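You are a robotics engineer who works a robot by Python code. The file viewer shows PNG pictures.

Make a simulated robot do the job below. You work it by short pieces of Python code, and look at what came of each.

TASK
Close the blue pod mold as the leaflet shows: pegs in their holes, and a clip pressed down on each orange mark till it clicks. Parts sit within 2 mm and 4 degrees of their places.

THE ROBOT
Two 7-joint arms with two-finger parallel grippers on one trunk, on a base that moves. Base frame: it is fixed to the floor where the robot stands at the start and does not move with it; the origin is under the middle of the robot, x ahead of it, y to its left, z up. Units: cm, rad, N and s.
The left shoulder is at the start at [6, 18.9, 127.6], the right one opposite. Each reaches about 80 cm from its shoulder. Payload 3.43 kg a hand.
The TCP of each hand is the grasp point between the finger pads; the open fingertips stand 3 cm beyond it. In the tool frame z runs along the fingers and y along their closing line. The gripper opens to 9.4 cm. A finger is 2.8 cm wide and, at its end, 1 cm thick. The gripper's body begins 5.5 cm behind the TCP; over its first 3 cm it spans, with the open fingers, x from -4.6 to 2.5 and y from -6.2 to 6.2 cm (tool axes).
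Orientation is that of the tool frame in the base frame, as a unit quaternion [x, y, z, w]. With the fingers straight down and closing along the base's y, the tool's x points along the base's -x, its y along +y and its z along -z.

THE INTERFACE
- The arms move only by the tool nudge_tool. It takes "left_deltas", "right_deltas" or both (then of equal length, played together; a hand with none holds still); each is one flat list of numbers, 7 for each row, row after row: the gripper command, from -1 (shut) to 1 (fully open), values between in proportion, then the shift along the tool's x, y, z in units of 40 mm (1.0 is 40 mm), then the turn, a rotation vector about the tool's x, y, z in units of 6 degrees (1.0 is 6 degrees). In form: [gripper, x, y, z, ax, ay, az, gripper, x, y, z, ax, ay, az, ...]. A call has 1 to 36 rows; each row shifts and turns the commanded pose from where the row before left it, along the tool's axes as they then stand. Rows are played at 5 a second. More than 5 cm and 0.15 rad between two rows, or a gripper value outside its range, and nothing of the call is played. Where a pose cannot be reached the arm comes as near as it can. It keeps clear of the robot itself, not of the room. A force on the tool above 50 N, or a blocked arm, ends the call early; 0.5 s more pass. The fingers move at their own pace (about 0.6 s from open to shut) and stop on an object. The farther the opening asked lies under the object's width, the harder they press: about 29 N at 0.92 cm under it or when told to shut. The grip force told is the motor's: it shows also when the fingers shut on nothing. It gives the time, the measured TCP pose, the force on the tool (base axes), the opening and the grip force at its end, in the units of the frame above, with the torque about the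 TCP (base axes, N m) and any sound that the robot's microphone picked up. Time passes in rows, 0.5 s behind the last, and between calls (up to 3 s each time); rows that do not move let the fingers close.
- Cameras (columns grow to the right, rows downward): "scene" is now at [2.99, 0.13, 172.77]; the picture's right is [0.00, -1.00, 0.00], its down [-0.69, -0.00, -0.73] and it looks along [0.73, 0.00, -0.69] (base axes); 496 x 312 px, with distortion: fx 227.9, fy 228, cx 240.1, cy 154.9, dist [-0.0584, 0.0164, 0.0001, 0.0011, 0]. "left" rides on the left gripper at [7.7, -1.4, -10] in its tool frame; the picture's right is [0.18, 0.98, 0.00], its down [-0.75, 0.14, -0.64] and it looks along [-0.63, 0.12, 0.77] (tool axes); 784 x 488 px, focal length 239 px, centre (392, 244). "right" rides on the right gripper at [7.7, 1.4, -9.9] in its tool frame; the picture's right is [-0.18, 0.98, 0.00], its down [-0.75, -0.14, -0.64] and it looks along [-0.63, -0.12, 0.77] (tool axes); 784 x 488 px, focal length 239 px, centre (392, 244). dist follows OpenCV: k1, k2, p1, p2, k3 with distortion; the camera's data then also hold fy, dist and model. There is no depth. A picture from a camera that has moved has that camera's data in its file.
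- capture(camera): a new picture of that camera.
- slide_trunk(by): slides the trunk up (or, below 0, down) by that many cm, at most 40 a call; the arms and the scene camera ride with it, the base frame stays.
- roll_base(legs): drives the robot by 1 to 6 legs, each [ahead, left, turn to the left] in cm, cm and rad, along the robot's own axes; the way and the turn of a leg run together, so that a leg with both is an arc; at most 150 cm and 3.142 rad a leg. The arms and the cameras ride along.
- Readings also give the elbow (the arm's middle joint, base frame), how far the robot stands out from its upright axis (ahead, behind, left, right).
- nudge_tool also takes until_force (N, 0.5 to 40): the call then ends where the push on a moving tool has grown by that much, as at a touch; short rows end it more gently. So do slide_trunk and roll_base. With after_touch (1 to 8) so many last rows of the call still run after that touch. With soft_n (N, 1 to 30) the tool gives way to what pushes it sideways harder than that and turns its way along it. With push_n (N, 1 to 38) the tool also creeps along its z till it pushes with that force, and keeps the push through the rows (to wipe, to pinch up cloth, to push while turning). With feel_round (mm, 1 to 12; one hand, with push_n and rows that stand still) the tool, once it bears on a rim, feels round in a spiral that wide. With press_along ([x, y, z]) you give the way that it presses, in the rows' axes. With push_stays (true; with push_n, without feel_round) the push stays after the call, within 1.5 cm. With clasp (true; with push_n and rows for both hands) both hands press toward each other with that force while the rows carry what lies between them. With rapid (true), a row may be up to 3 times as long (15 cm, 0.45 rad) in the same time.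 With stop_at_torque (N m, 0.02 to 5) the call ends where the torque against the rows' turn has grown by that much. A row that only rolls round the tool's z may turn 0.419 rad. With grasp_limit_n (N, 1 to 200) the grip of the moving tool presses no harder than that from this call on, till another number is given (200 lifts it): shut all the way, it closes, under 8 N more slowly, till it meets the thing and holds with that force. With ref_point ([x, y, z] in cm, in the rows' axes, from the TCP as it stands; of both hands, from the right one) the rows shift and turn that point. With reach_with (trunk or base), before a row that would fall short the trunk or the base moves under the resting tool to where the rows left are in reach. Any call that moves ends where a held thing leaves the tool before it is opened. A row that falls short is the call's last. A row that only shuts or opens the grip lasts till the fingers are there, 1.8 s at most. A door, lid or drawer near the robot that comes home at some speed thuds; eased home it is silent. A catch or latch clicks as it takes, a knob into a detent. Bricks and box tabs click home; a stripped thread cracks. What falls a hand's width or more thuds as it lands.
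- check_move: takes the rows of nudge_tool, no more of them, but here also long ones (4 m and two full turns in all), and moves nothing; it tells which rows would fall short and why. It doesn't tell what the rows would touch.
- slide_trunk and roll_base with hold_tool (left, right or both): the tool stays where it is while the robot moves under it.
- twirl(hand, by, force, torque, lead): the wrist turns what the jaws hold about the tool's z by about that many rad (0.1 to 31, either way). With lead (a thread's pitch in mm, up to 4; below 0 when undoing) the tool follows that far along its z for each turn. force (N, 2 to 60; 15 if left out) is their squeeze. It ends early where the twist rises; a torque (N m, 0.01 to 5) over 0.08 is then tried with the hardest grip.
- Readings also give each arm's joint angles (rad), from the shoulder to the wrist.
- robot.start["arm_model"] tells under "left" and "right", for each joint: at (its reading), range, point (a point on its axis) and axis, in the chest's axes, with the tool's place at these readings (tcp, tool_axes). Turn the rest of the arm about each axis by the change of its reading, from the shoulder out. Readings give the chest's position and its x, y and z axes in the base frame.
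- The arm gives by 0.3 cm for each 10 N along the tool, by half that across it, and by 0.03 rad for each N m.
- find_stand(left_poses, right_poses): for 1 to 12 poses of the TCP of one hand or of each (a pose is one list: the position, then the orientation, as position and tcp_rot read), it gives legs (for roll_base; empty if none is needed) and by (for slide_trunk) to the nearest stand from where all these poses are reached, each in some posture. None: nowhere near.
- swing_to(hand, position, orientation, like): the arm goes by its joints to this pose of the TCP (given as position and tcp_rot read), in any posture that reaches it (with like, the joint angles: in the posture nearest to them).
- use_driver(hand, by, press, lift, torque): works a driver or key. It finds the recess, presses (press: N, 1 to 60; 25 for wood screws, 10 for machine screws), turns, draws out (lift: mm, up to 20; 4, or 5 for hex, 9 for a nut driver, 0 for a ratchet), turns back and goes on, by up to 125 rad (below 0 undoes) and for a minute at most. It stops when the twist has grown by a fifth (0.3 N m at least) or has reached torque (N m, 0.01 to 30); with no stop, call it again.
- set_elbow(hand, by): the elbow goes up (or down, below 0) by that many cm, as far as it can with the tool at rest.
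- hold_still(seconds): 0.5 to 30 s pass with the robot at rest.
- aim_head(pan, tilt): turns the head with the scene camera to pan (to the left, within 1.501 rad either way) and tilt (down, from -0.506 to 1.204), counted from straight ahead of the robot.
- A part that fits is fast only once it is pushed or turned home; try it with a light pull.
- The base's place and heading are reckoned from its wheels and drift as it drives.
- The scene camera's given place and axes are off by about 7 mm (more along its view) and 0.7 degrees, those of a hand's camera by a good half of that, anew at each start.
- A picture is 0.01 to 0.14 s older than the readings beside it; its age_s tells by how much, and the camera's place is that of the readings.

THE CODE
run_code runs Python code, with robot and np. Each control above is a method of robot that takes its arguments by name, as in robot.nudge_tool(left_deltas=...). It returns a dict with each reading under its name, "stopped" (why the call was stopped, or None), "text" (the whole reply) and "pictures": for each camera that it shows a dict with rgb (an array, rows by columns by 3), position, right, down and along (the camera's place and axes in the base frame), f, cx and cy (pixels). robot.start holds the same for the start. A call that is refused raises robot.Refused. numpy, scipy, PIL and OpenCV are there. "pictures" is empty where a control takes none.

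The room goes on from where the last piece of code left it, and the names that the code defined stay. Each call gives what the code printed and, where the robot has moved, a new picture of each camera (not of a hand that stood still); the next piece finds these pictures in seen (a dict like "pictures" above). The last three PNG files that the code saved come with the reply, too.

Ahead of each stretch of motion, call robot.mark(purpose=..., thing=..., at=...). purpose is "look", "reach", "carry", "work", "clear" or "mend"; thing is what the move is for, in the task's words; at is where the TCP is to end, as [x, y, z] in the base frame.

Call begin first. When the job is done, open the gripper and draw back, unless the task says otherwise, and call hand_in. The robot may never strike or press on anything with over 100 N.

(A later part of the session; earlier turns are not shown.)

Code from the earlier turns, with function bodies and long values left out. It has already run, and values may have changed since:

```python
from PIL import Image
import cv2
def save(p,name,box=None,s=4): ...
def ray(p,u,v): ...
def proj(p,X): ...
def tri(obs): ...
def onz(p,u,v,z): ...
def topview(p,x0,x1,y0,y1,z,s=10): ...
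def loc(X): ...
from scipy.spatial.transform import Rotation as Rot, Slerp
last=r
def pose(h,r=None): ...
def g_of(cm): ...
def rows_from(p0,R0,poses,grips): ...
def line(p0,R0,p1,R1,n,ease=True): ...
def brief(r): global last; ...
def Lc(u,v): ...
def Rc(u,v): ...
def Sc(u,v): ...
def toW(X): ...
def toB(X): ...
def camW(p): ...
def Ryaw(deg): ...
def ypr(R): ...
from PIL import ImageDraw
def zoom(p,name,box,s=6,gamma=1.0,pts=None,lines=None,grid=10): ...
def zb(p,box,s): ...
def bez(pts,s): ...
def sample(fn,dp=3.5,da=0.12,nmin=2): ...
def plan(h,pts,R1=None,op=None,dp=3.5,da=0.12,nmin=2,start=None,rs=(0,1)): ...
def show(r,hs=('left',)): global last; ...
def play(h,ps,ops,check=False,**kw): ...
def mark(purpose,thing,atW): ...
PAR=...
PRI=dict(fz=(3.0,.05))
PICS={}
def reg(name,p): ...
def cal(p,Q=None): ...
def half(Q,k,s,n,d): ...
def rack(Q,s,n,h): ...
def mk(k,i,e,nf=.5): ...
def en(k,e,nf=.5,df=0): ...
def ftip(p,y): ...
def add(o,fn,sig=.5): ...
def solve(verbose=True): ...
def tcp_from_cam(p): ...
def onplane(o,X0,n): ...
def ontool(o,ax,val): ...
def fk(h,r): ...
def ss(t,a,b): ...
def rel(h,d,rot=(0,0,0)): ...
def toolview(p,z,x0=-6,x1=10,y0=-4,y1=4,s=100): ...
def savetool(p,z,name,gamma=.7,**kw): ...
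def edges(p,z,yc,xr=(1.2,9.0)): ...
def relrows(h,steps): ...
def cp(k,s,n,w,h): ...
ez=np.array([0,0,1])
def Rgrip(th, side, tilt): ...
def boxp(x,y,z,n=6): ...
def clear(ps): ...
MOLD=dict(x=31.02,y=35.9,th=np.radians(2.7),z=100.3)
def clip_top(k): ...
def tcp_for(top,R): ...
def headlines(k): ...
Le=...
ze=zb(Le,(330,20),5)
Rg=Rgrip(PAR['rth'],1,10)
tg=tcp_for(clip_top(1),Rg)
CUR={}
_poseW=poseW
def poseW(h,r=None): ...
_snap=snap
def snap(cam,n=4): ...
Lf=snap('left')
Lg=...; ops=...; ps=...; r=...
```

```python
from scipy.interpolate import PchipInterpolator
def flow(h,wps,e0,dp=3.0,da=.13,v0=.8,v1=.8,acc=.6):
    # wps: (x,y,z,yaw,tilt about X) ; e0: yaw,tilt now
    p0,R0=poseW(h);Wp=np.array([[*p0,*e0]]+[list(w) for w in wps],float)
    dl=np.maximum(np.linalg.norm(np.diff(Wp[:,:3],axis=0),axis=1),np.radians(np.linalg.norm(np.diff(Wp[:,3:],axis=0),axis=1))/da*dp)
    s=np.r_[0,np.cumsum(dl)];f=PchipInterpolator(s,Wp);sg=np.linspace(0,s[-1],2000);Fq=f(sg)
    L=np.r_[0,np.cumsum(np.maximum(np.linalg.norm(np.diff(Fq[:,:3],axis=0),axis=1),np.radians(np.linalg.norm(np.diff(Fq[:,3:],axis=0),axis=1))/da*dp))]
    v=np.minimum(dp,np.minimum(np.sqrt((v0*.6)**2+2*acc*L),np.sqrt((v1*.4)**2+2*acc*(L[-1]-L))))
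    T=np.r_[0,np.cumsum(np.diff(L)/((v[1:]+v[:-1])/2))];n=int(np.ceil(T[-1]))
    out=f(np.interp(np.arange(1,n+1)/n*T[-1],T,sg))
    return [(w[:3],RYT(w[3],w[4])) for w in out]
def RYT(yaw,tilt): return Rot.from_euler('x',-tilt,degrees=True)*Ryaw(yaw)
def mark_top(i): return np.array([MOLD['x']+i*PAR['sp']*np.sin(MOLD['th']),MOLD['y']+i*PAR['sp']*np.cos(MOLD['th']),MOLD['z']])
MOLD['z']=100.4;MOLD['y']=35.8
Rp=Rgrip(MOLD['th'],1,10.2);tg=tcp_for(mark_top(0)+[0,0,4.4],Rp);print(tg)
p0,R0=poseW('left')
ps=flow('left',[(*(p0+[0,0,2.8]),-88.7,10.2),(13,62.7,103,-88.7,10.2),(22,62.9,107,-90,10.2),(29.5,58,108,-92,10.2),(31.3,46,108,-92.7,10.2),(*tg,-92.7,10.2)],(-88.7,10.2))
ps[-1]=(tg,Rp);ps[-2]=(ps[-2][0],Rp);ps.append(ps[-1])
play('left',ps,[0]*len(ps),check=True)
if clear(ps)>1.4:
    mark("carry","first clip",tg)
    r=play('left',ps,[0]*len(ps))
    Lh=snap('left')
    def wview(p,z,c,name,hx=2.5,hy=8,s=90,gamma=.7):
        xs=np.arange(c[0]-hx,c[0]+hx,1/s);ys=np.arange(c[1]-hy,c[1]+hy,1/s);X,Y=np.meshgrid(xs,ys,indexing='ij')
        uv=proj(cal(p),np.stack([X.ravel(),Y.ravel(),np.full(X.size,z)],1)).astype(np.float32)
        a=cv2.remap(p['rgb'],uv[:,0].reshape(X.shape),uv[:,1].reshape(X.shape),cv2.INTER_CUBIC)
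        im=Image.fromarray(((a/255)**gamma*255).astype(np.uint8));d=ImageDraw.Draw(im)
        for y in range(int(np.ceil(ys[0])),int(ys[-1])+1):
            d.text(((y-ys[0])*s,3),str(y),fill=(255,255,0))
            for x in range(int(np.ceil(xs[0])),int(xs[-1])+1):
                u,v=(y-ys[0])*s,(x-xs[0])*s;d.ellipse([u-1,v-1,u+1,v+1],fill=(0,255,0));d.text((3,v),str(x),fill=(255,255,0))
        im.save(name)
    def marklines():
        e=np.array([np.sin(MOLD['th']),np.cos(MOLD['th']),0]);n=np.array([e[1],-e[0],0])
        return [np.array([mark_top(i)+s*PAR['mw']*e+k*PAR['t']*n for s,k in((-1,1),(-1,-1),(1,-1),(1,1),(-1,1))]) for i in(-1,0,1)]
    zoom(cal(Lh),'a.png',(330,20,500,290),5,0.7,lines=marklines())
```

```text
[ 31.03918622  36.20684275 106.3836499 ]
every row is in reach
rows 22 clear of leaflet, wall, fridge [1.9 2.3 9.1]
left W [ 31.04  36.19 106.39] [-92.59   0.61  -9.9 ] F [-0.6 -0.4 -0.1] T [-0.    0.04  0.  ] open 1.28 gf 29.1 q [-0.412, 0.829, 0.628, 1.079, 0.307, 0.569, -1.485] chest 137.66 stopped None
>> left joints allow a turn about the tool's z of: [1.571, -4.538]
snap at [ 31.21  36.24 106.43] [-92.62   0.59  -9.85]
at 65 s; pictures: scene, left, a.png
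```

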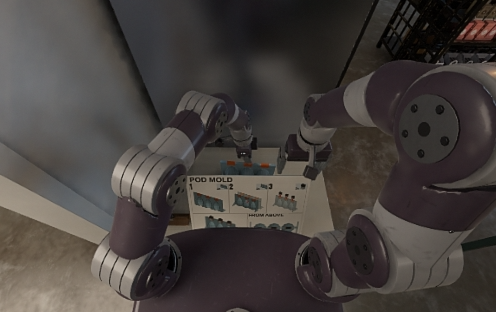

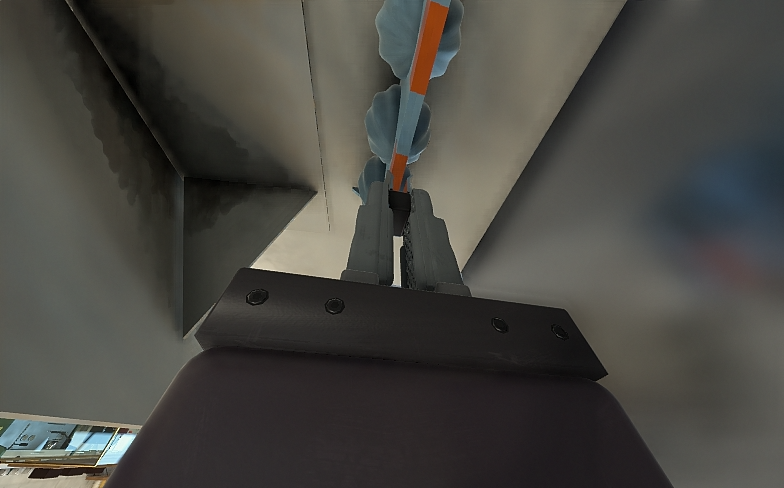

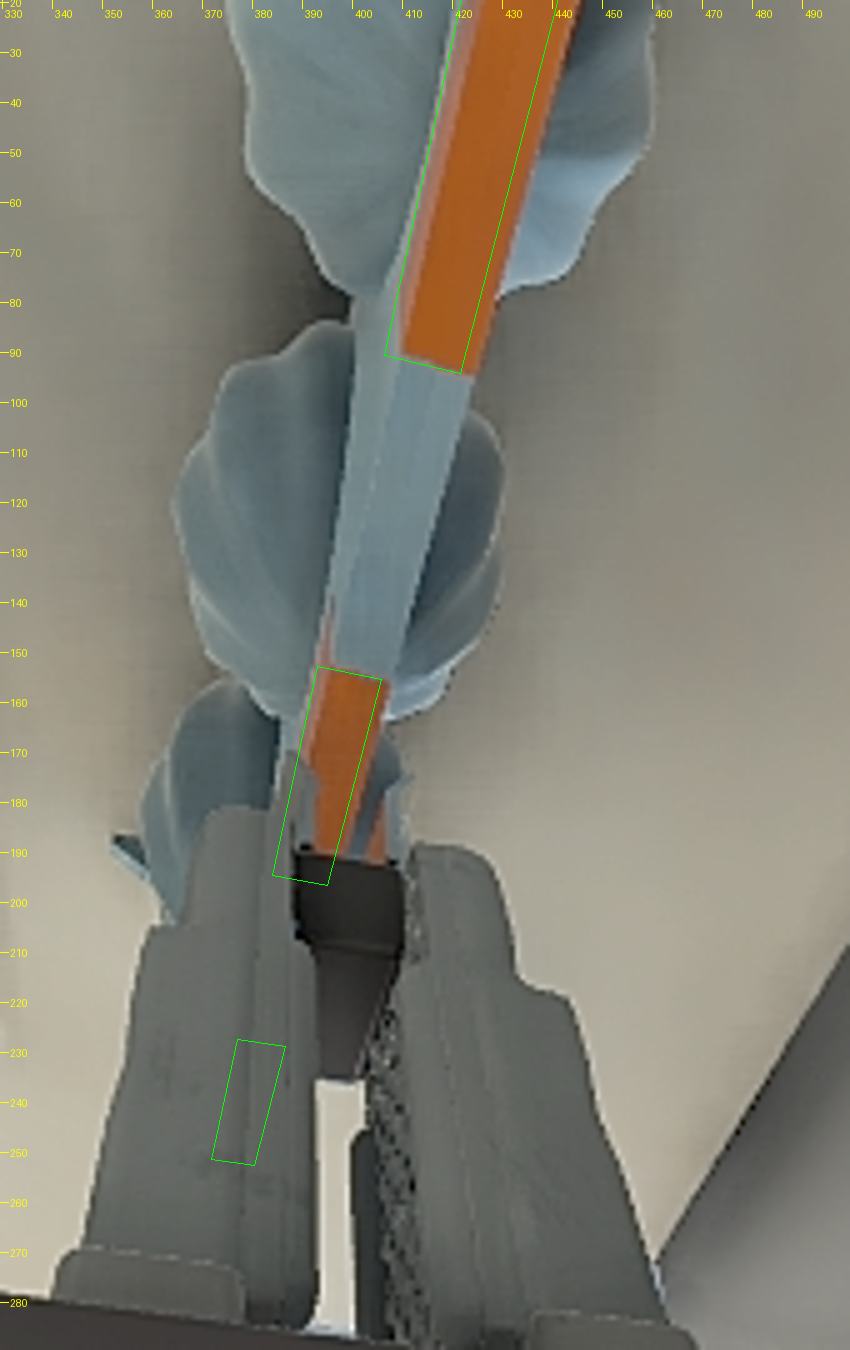

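```python
def find_marks(p,z=None,yr=None,xc=None):
    # returns world y of orange transitions along the seam, and x of the far (+X) and near edge in each orange run
    z=z or MOLD['z'];c=cal(p);ys=np.arange(*yr,.01)
    def samp(X,Y):
        uv=proj(c,np.stack([X,Y,np.full(len(X),z)],1)).astype(np.float32)
        return cv2.remap(p['rgb'].astype(np.float32),uv[None,:,0].copy(),uv[None,:,1].copy(),cv2.INTER_LINEAR)[0]
    xl=lambda y:(xc or MOLD['x'])+(y-MOLD['y'])*np.tan(MOLD['th'])
    a=np.mean([samp(xl(ys)+d,ys) for d in(-.15,-.05,.05,.15)],0);o=a[:,0]-a[:,2]
    th=(np.percentile(o,90)+np.percentile(o,10))/2;i=np.where((o[1:]-th)*(o[:-1]-th)<0)[0]
    E=[]
    for y in ys[::25]:
        if o[max(0,int((y-ys[0])*100)-15):int((y-ys[0])*100)+15].min()>th:
            xs=xl(y)+np.arange(-1,1,.01);b=samp(xs,np.full(len(xs),y));ob=b[:,0]-b[:,2];j=np.where(ob>th)[0];E.append((y,xs[j.min()],xs[j.max()]))
    return ys[i].round(2),np.round(E,2)
print(*find_marks(Lh,yr=(36,44.5),xc=31.15))
zh=zb(Lh,(330,20),5);t,R=Lh['tcp']
print('clip top near,far',onplane(zh(345,940),t-[0,0,1.6],ez).round(2),onplane(zh(340,1081),t-[0,0,1.6],ez).round(2))
print('head bottom near',onplane(zh(345,858),t-[0,0,3.1],ez).round(2),'flare',onplane(zh(286,748),t-[0,0,4.96],ez).round(2),onplane(zh(415,772),t-[0,0,4.96],ez).round(2))
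print('model',(t+R.apply(Lg['tcp'][1].inv().apply(clip_top(1)-[0,0,3.3]-Lg['tcp'][0]))).round(2))
```

```text
[37.47 41.06 44.44] [[36.   30.87 31.58]
 [36.25 30.71 31.59]
 [36.5  30.69 31.59]
 [36.75 30.7  31.61]
 [37.   30.72 31.6 ]
 [37.25 30.73 31.62]
 [41.25 31.   31.87]
 [41.5  30.96 31.89]
 [41.75 30.94 31.87]
 [42.   30.95 31.87]
 [42.25 30.96 31.88]
 [42.5  30.98 31.91]
 [42.75 30.99 31.92]
 [43.   31.   31.95]
 [43.25 31.01 31.96]
 [43.5  31.03 31.98]
 [43.75 31.06 31.99]
 [44.   31.08 32.02]
 [44.25 31.09 32.02]]
clip top near,far [ 31.2   36.86 104.83] [ 31.52  34.63 104.83]
head bottom near [ 31.19  36.81 103.33] flare [ 30.4   36.96 101.47] [ 32.06  36.89 101.47]
model [ 31.17  35.82 101.53]
at 65 s; pictures: none, as the robot has not moved
```

```python
def press(dx,dy,dyaw,zs,**kw):
    p,R=poseW('left');R2_=Rot.from_euler('z',dyaw,degrees=True)*R
    ps=[(p+[dx,dy,-z],R2_) for z in zs]
    return ps
ps=press(-.02,.05,-.4,[.3,.7,1.1]+list(np.arange(1.35,3.31,.195)))
mark("work","first clip onto the middle orange mark",ps[-1][0]+[0,0,.4])
r=play('left',ps,[0]*len(ps),until_force=18)
print(r['text'])
Li=snap('left')
zoom(cal(Li),'a.png',(330,20,500,290),5,0.6)
```

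```text
left W [ 31.03  36.3  103.4 ] [-92.59   0.53 -10.04] F [-0.9 -0.9  6.9] T [-0.09  0.07  0.02] open 1.28 gf 28.9 q [-0.407, 0.915, 0.628, 1.023, 0.328, 0.543, -1.511] chest 137.86 stopped None
>> left joints allow a turn about the tool's z of: [1.571, -4.538]
>> heard: snap
clock: 67.6
left_position: [71.39, 2.06, 103.4]
left_tcp_rot: [0.976, 0.2, -0.086, 0.017]
left_wrist_force: [-1.2, 0.4, 6.9]
left_wrist_torque: [0.03, 0.11, 0.02]
left_opening: 1.28
left_gripper_force: 28.9
left_joint angles: [-0.407, 0.915, 0.628, 1.023, 0.328, 0.543, -1.511]
left_elbow: [73.65, 21.37, 144.57]
right_position: [51.72, 11.32, 129.35]
right_tcp_rot: [0.521, 0.853, 0.001, -0.001]
right_wrist_force: [0.1, -0.8, 0.2]
right_wrist_torque: [-0.02, 0.04, -0.02]
right_opening: 9.4
right_gripper_force: 0.0
right_joint angles: [-0.106, -0.021, 0.178, 2.316, -0.002, 0.67, 0.106]
right_elbow: [41.22, 27.69, 169.09]
left joints allow a turn about the tool's z of: [1.571, -4.538]
trunk travel left (down, up): [-95.0, 4.0]
robot x, y, heading: [51.75, 46.75, -1.1]
stands out: [53.3, 26.3, 27.4, 26.3]
chest position: [52.06, 46.24, 137.86]
chest axes: [[0.457, -0.8894, -0.0006], [0.8894, 0.457, 0.0006], [-0.0002, -0.0008, 1.0]]
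head pan, tilt: [0.0, 1.0]
heard: snap
snap at [ 31.07  36.22 103.54] [-92.56   0.57 -10.06]
at 68 s; pictures: scene, left, a.png
```

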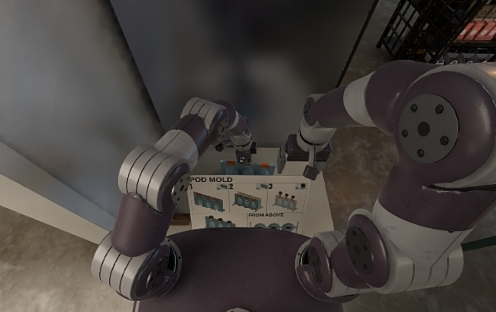

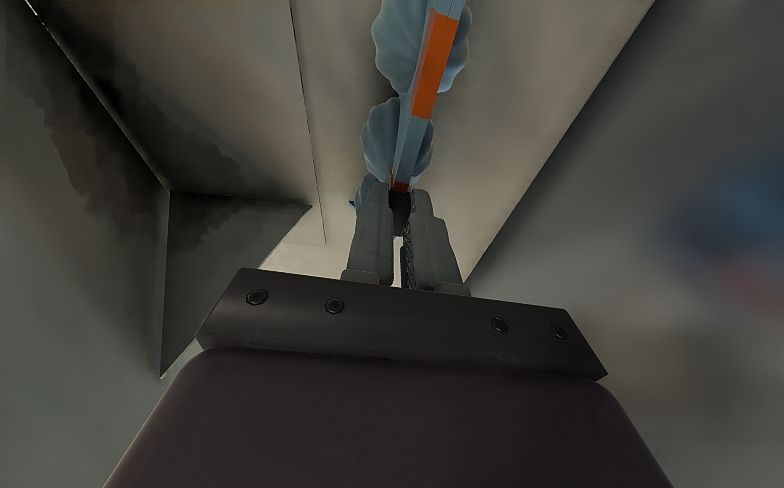

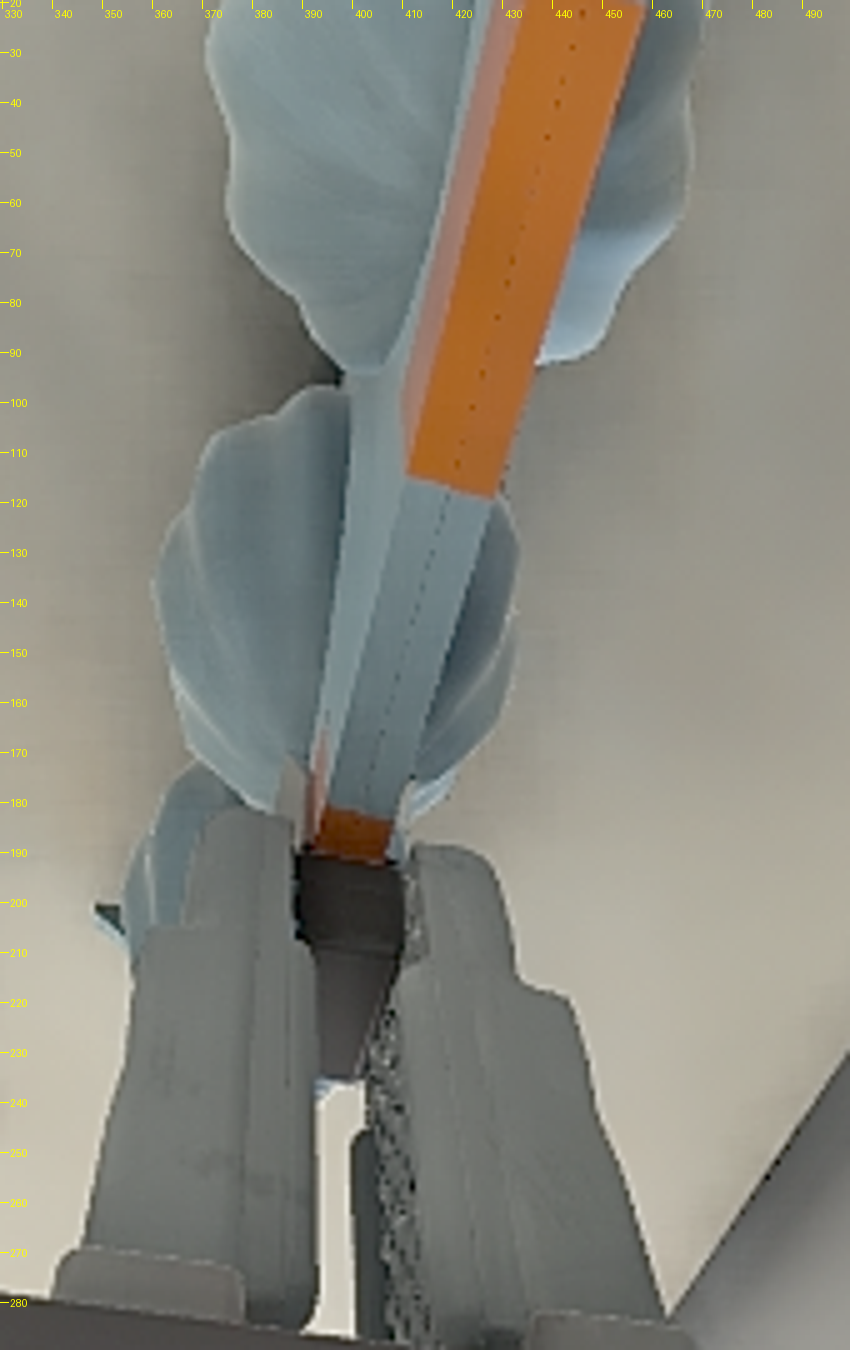

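```python
ps=press(0,0,0,[-.35,-.7,-.7,-.7,-.7])
mark("work","light pull on the first clip",ps[-1][0]-[0,0,.3])
r=play('left',ps,[0]*len(ps))
Lj=snap('left')
zoom(cal(Lj),'a.png',(330,20,500,290),5,0.6)
```

```text
left W [ 31.01  36.23 103.86] [-92.58   0.72  -9.88] F [ 0.1  1.1 -3. ] T [ 0.03 -0.01  0.  ] open 1.28 gf 29.0 q [-0.412, 0.901, 0.63, 1.035, 0.319, 0.543, -1.501] chest 137.73 stopped None
>> left_mean force: [-0.37, 0.02, -3.19]
>> right_mean force: [0.23, 0.08, -0.26]
>> left joints allow a turn about the tool's z of: [1.571, -4.538]
snap at [ 31.09  36.34 103.93] [-92.59   0.62  -9.92]
at 69 s; pictures: scene, left, a.png
```

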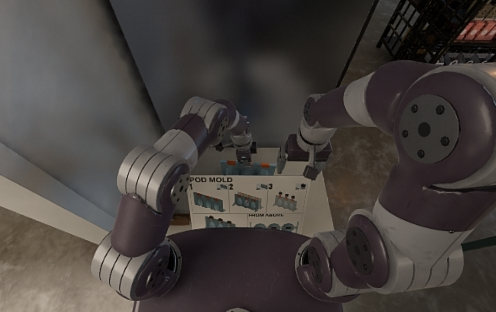

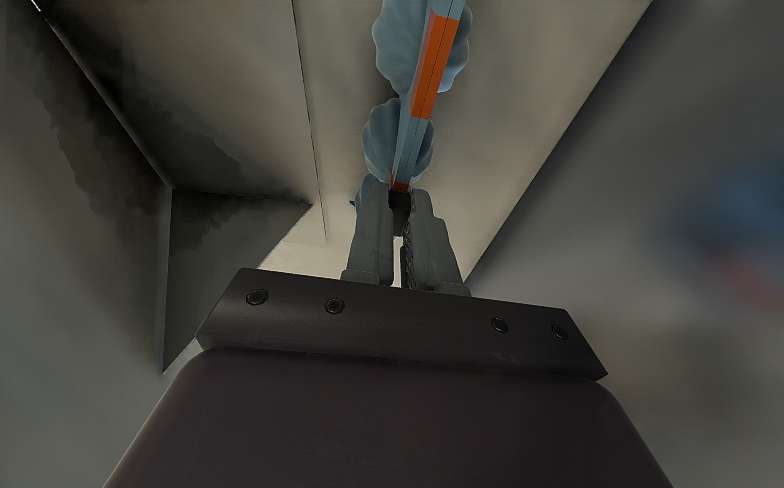

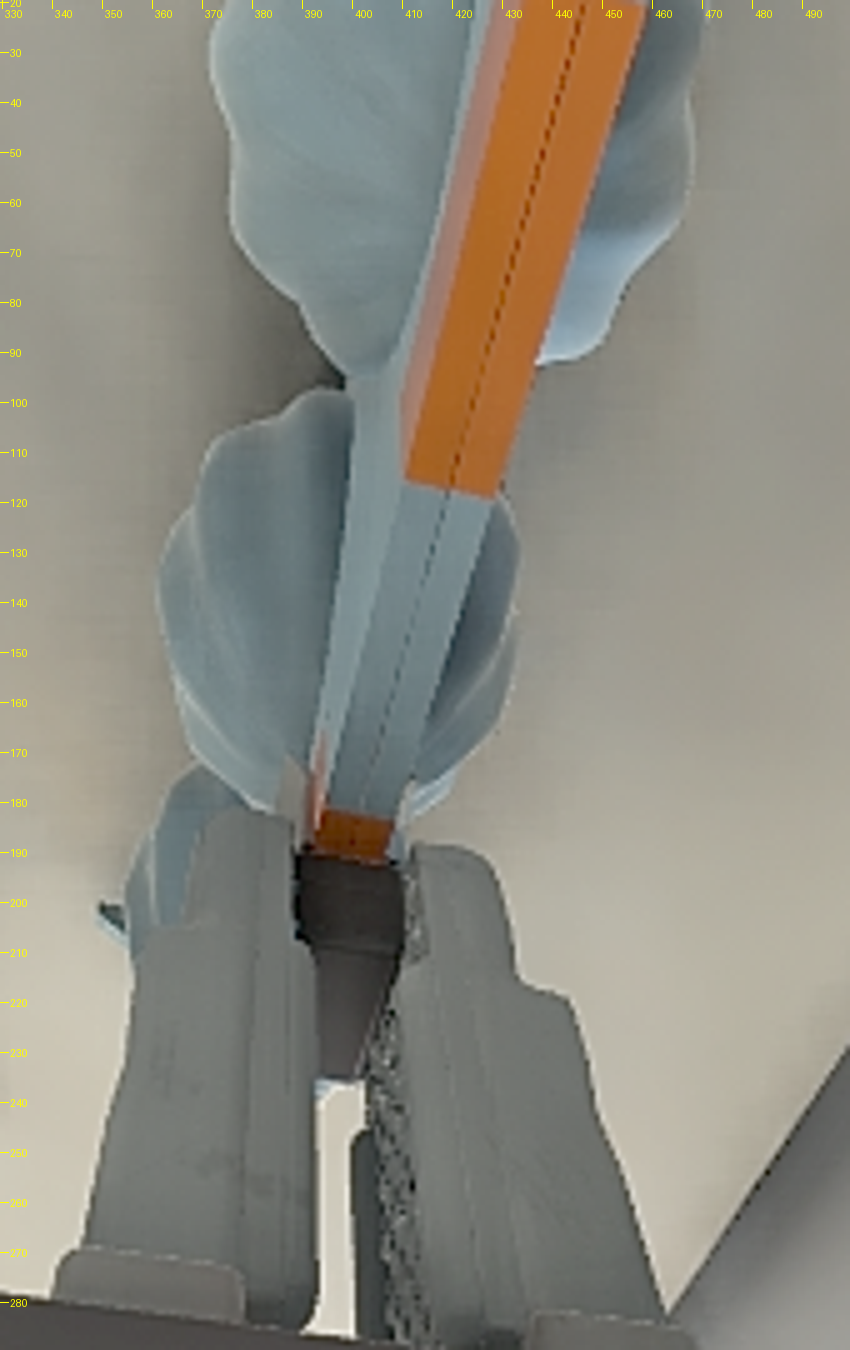

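```python
ps=press(0,0,0,[.25,.5,.5,.5]);ops=[0,0,0,3.0]
mark("clear","first clip",ps[-1][0])
r=play('left',ps,ops)
Lk=snap('left')
Rg=Rgrip(PAR['rth'],1,-10);tg=tcp_for(clip_top(2),Rg)+[0,0,2.8];print(tg)
p0,R0=poseW('left')
ps=flow('left',[(*(p0+[0,.3,2.6]),-92.6,10),(31,45,108,-92,7),(29,59,108,-90,0),(21,65.2,107,-88.3,-6.5),(12.5,66.4,103,-88.3,-10),(*tg,-88.3,-10)],(-92.6,10))
ps[-1]=(tg,Rg);ps.append(ps[-1])
play('left',ps,[3]*len(ps),check=True);clear([(tg-[0,0,2.8],Rg)])
if clear(ps)>1.5:
    mark("reach","second clip",tg)
    r=play('left',ps,[3]*len(ps))
    Ll=snap('left')
    zoom(cal(Ll),'a.png',(330,20,500,280),5,0.6,lines=headlines(3)+headlines(2))
zoom(cal(Lk),'b.png',(330,120,470,290),7,0.6)
```

```text
left W [ 30.97  36.28 103.15] [-92.46   0.77 -10.1 ] F [ 0.  -0.7 -0.9] T [0.   0.01 0.02] open 3.0 gf 0.0 q [-0.412, 0.916, 0.63, 1.023, 0.33, 0.538, -1.51] chest 137.74 stopped None
>> left_mean force: [0.36, 0.4, 0.47]
>> right_mean force: [0.15, -0.04, -0.23]
>> left joints allow a turn about the tool's z of: [1.571, -4.538]
snap at [ 31.06  36.25 103.22] [-92.6    0.66  -9.94]
[10.19077854 66.38171382 97.20530753]
every row is in reach
rows 1 clear of leaflet, wall, fridge [ 2.8  2.4 30.1]
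rows 23 clear of leaflet, wall, fridge [1.7 2.4 9.3]
left W [10.28 66.32 97.07] [-88.61  -0.16   9.95] F [-0.4 -1.6  0.2] T [0.   0.01 0.01] open 3.0 gf 0.1 q [0.227, 0.26, 1.658, 1.176, -1.569, 0.166, -0.232] chest 137.55 stopped None
>> left joints allow a turn about the tool's z of: [4.014, -3.316]
snap at [10.29 66.23 97.07] [-8.866e+01 -7.000e-02  9.840e+00]
at 75 s; pictures: scene, left, a.png, b.png
```

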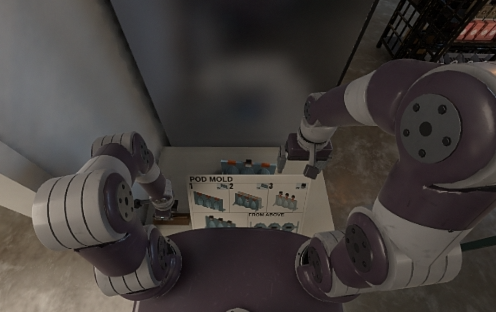

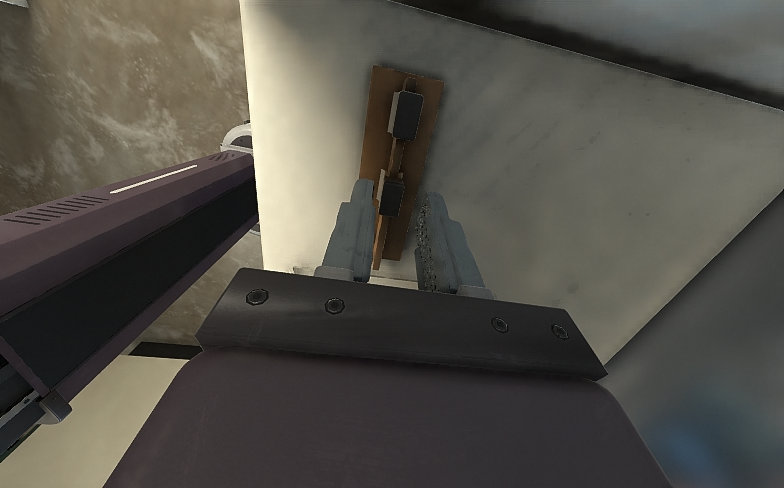

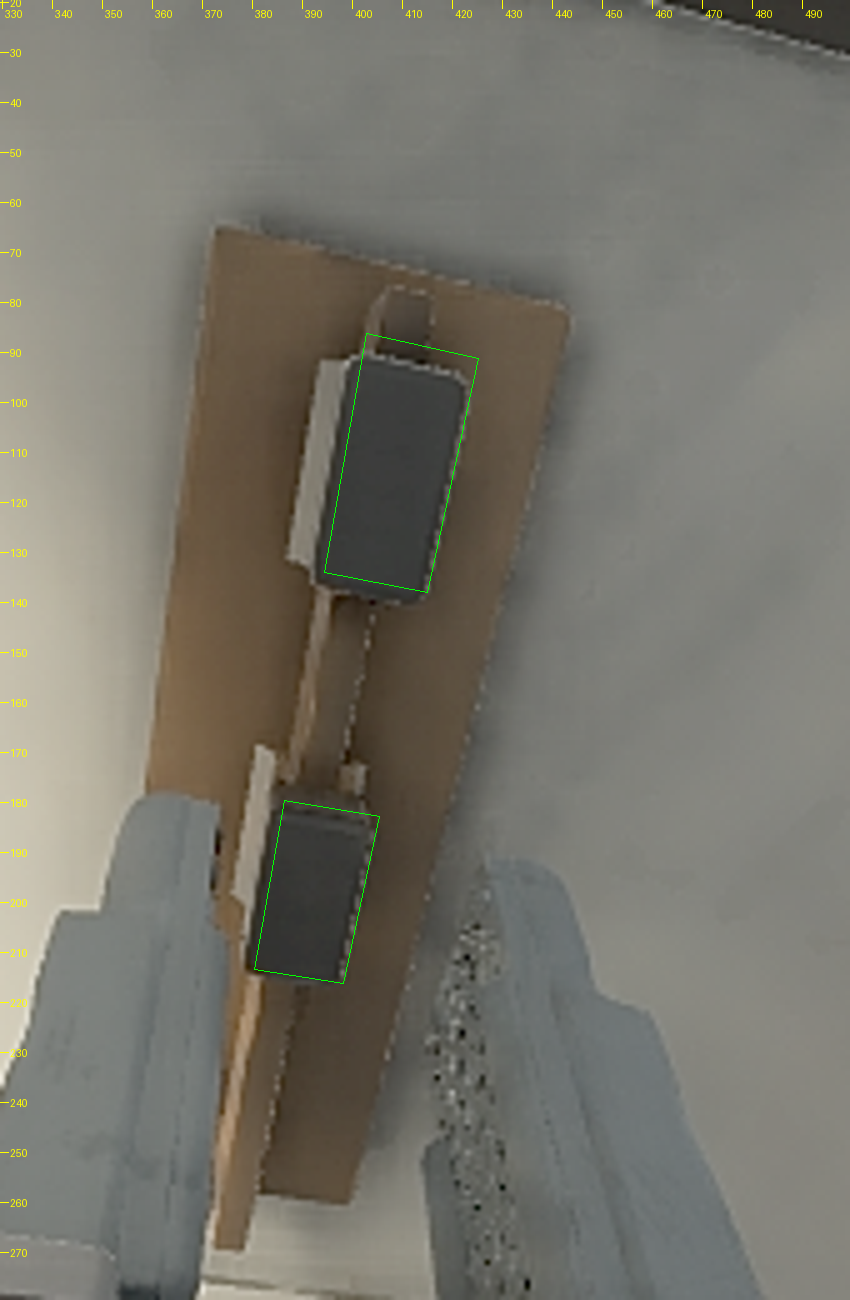

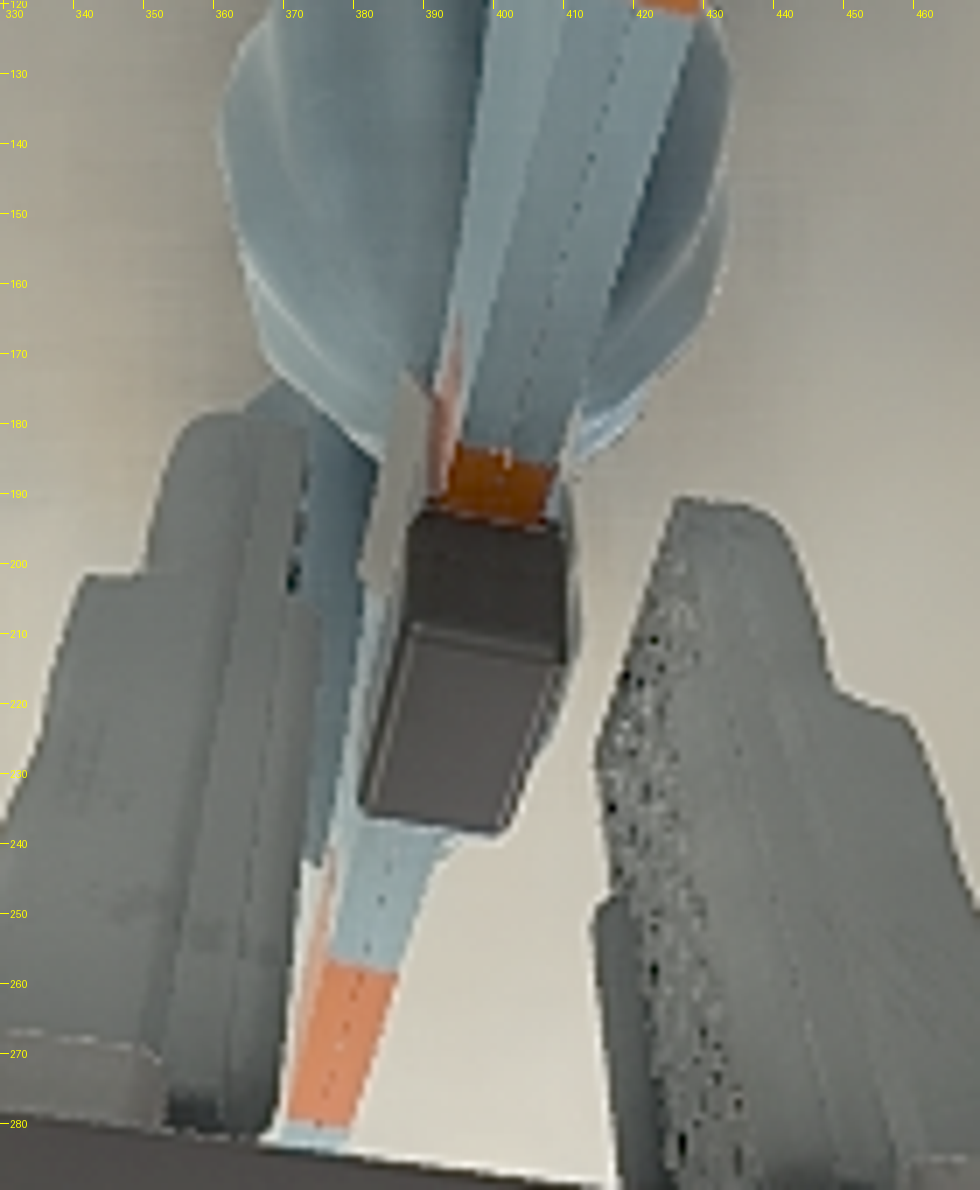

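```python
zk=zb(Lk,(330,120),7);Z=lambda z:[0,0,z]
for zz in (100.3,100.1):
    print('mark edges',[onplane(zk(*uv),Z(zz),ez).round(2) for uv in((507,453),(363,965),(320,1125))],'clip top',[onplane(zk(*uv),Z(zz+1.58),ez).round(2) for uv in((487,640),(430,827))])
zl=zb(Ll,(330,20),5)
c2=np.mean([onplane(zl(*uv),Z(92.78),ez) for uv in((277,806),(374,824),(341,987),(245,975))],0)
c3=np.mean([onplane(zl(*uv),Z(92.78),ez) for uv in((353,352),(471,375),(425,607),(313,588))],0);print(c2,c3)
c2[2]=92.82;tg=tcp_for(c2,Rg)
mark("reach","second clip",tg)
r=robot.slide_trunk(by=-2.65);show(r)
Lm=snap('left')
if np.linalg.norm(Lm['tcp'][0]-tg)<.7 and not r['stopped']:
    ps,ops=plan('left',[tg],Rg,op=2.0,dp=1);ps+=[ps[-1]]*2;ops+=[0,0]
    r=play('left',ps,ops)
    Ln=snap('left');print(tg)
    zoom(cal(Ln),'b.png',(330,20,500,280),5,0.6,lines=headlines(3)+headlines(2))
```

```text
mark edges [array([ 31.13,  37.44, 100.3 ]), array([ 30.77,  30.52, 100.3 ]), array([ 30.62,  27.09, 100.3 ])] clip top [array([ 31.09,  36.86, 101.88]), array([ 30.97,  34.67, 101.88])]
mark edges [array([ 31.15,  37.3 , 100.1 ]), array([ 30.79,  30.25, 100.1 ]), array([ 30.63,  26.77, 100.1 ])] clip top [array([ 31.11,  36.68, 101.68]), array([ 30.99,  34.45, 101.68])]
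[10.11704104 66.67939629 92.78      ] [ 9.97018499 71.610428   92.78      ]
left W [10.26 66.42 94.41] [-8.84e+01  2.00e-02  9.74e+00] F [ 1.2  0.2 -0.5] T [ 0.   -0.01  0.06] open 3.0 gf 0.0 q [0.225, 0.274, 1.641, 1.189, -1.616, 0.166, -0.182] chest 134.91 stopped None
snap at [10.4 66.1 94.6] [-8.867e+01 -7.000e-02  9.770e+00]
left W [ 9.84 66.53 94.25] [-88.18   0.42  10.18] F [0.8 0.2 0.7] T [-0.03 -0.02  0.03] open 1.28 gf 29.2 q [0.23, 0.283, 1.644, 1.182, -1.614, 0.173, -0.182] chest 134.9 stopped None
>> left_mean force: [-0.2, -0.08, -0.33]
>> right_mean force: [-0.06, -0.07, 0.2]
>> left joints allow a turn about the tool's z of: [4.014, -3.316]
snap at [10.1  66.44 94.28] [-88.13   0.4   10.  ]
[10.12896575 66.28018354 94.40505783]
at 78 s; pictures: scene, right, left, b.png
```

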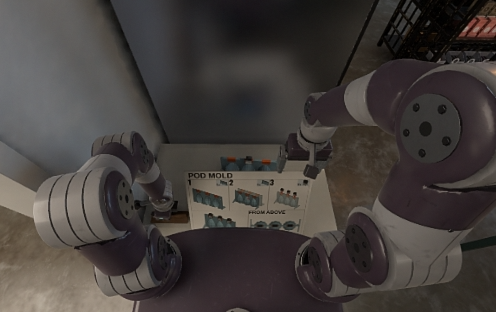

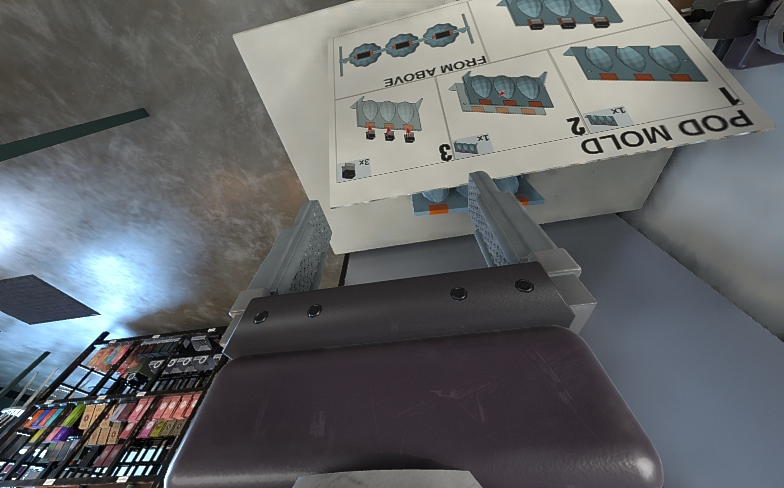

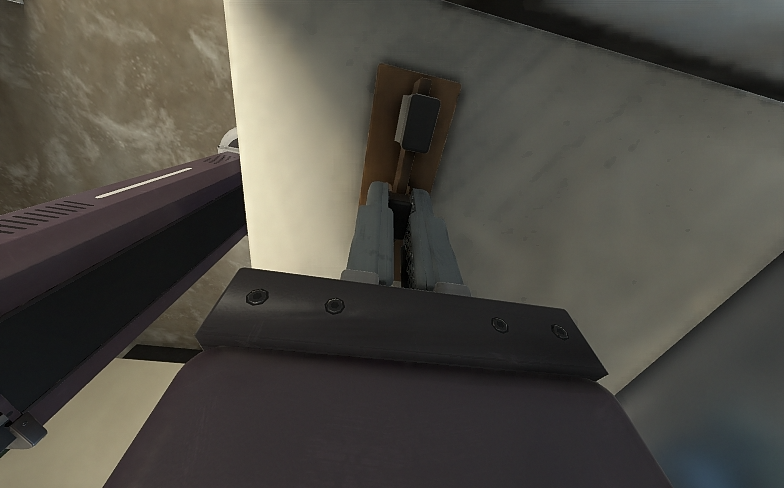

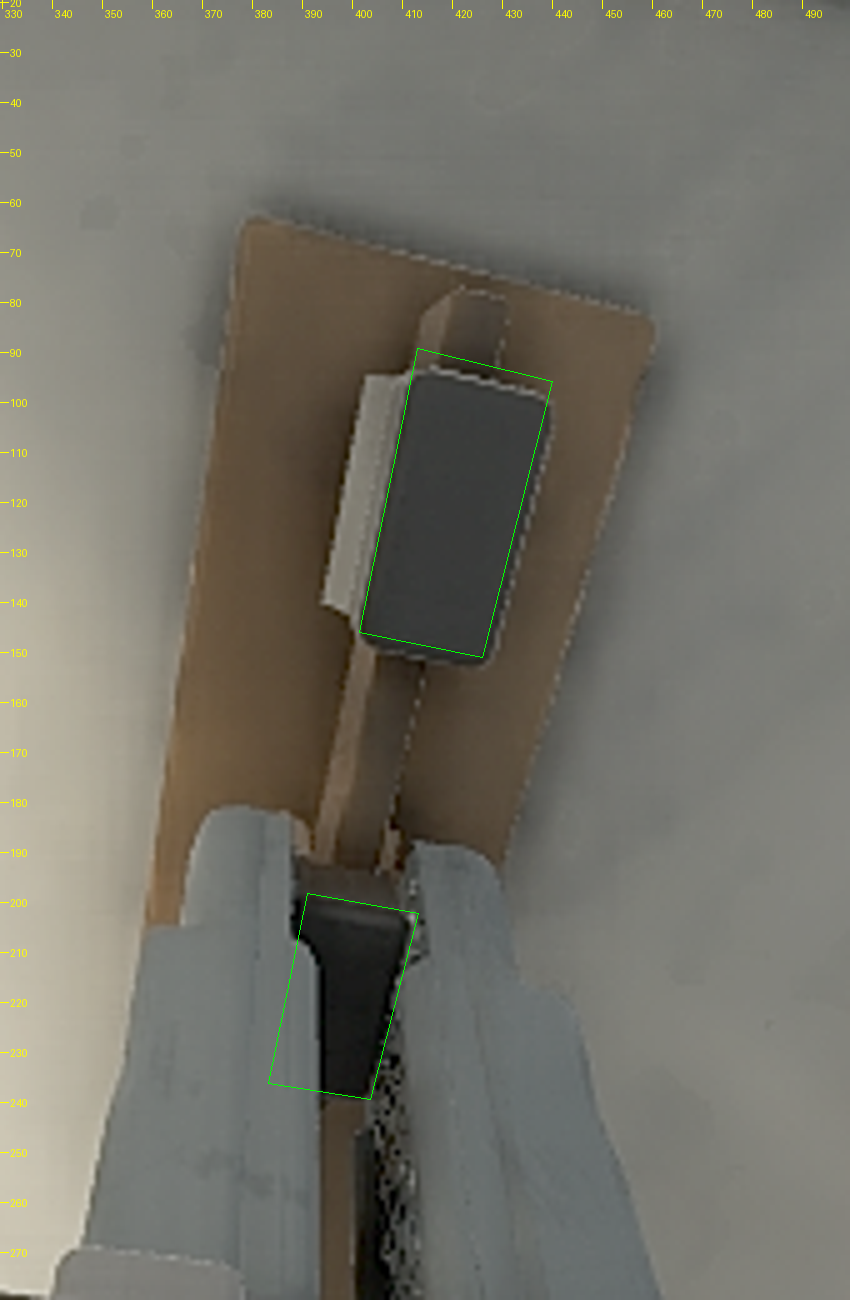

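```python
MOLD.update(x=31.05,y=35.75,th=np.radians(2.85),z=100.35)
Rp=Rgrip(MOLD['th'],1,-10);tg=tcp_for(mark_top(-1)+[0,0.12,4.35],Rp);print(tg)
p0,R0=poseW('left')
ps=flow('left',[(*(p0+[0,0,2.8]),-88.3,-10),(13,66.6,103,-88.3,-10),(22,66.6,107,-90,-10),(29.5,60,108.8,-92,-10),(31.3,46,109,-92.85,-10),(30.9,32.5,108.8,-92.85,-10),(*tg,-92.85,-10)],(-88.3,-10))
ps[-1]=(tg,Rp);ps[-2]=(ps[-2][0],Rp);ps.append(ps[-1])
txt=robot.check_move(left_deltas=rows_from(p0,R0,ps,[-1]*len(ps)))['text'];print(txt)
if clear(ps)>1.4 and txt.startswith('every'):
    mark("carry","second clip",tg)
    r=play('left',ps,[0]*len(ps))
    Lo=snap('left')
    zoom(cal(Lo),'a.png',(330,0,500,290),5,0.7,lines=marklines())
```

```text
[ 30.68466199  28.53138268 106.28505783]
every row is in reach
rows 26 clear of leaflet, wall, fridge [2.8 2.3 9.1]
left W [ 30.59  28.62 106.16] [-92.58  -0.61  10.38] F [ 0.5  0.1 -0.1] T [-0.05  0.01 -0.01] open 1.28 gf 29.1 q [-0.679, 1.265, -0.11, 1.194, -0.188, 0.901, -0.84] chest 134.91 stopped None
>> left joints allow a turn about the tool's z of: [2.094, -3.84]
snap at [ 30.61  28.67 106.17] [-92.73  -0.56  10.35]
at 84 s; pictures: scene, left, a.png
```

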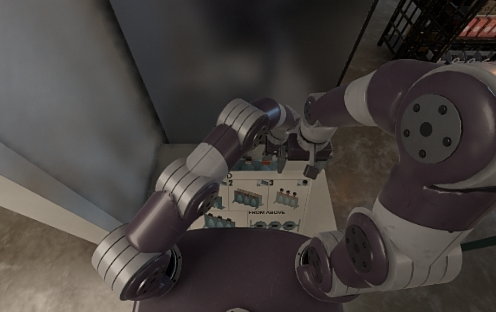

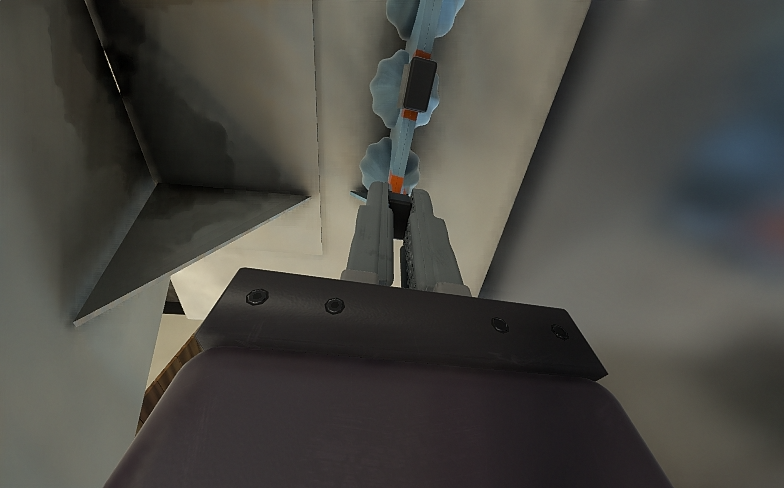

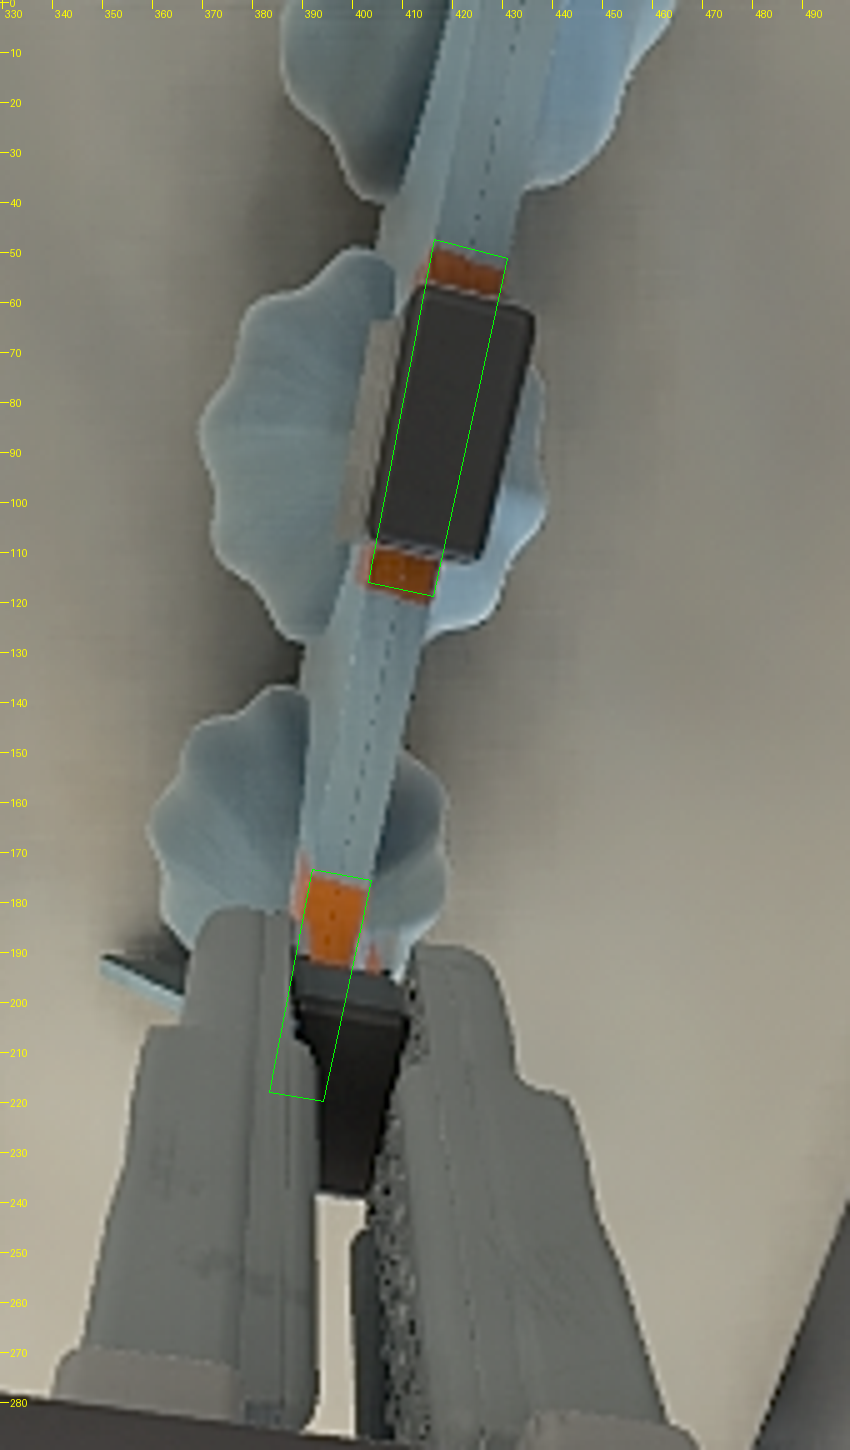

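```python
zo=zb(Lo,(330,0),5);t,R=Lo['tcp']
for zz in (100.35,100.2):
    m=np.array([onplane(zo(*uv),Z(zz),ez) for uv in((471,254),(398,600),(341,880))]);print(m.round(2),m[0,1]-m[2,1], 'centre',(m[2]-(m[0]-m[2])*1.694/6.948).round(2))
print('clip top near,far',onplane(zo(348,1003),t-[0,0,1.48],ez).round(2),onplane(zo(340,1198),t-[0,0,1.48],ez).round(2),'head bottom',onplane(zo(345,964),t-[0,0,3.0],ez).round(2))
print('model',(t+R.apply(Ln['tcp'][1].inv().apply(c2-[0,0,3.3]-Ln['tcp'][0]))).round(2),(t+R.apply(Ln['tcp'][1].inv().apply(c2-Ln['tcp'][0]))).round(2))
ps=press(0,0,0,[.3,.7,1.1]+list(np.arange(1.35,3.31,.195)));play('left',ps,[0]*len(ps),check=True)
```

```text
[[ 31.14  37.39 100.35]
 [ 30.95  33.94 100.35]
 [ 30.78  30.43 100.35]] 6.959682876734131 centre [ 30.69  28.74 100.35]
[[ 31.16  37.42 100.2 ]
 [ 30.97  33.93 100.2 ]
 [ 30.8   30.4  100.2 ]] 7.022356554138483 centre [ 30.71  28.69 100.2 ]
clip top near,far [ 30.63  30.15 104.69] [ 30.91  27.78 104.69] head bottom [ 30.7   30.12 103.17]
model [ 30.66  28.93 101.41] [ 30.66  28.91 104.71]
every row is in reach
at 84 s; pictures: scene
```

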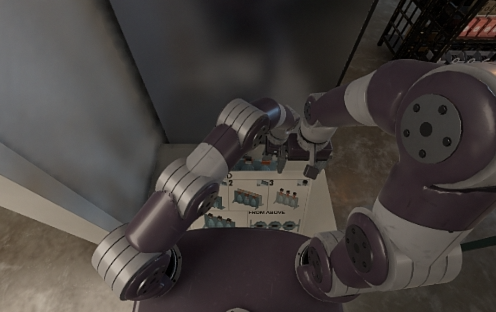

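```python
ps=press(.05,-.18,0,[.3,.7,1.0])
mark("carry","second clip",ps[-1][0])
r=play('left',ps,[0]*len(ps))
Lp=snap('left');t,R=Lp['tcp']
print(find_marks(Lp,yr=(29.6,34.3),xc=31.05))
print('clip',(t+R.apply(Lo['tcp'][1].inv().apply(np.array([30.65,28.95,101.4])-Lo['tcp'][0]))).round(2))
zoom(cal(Lp),'a.png',(330,0,500,290),5,0.7,lines=marklines())
```

```text
left W [ 30.64  28.5  105.17] [-92.69  -0.62  10.38] F [ 0.5 -0.7 -0.3] T [ 0.01 -0.    0.02] open 1.28 gf 29.2 q [-0.681, 1.293, -0.108, 1.168, -0.19, 0.899, -0.836] chest 134.91 stopped None
>> left joints allow a turn about the tool's z of: [2.094, -3.84]
snap at [ 30.7   28.34 105.17] [-92.85  -0.48  10.3 ]
(array([30.28, 33.84]), array([[29.6 , 30.38, 31.18],
       [29.85, 30.21, 31.24],
       [30.1 , 30.22, 31.25],
       [34.1 , 30.48, 31.4 ]]))
clip [ 30.73  28.62 100.4 ]
at 85 s; pictures: scene, left, a.png
```

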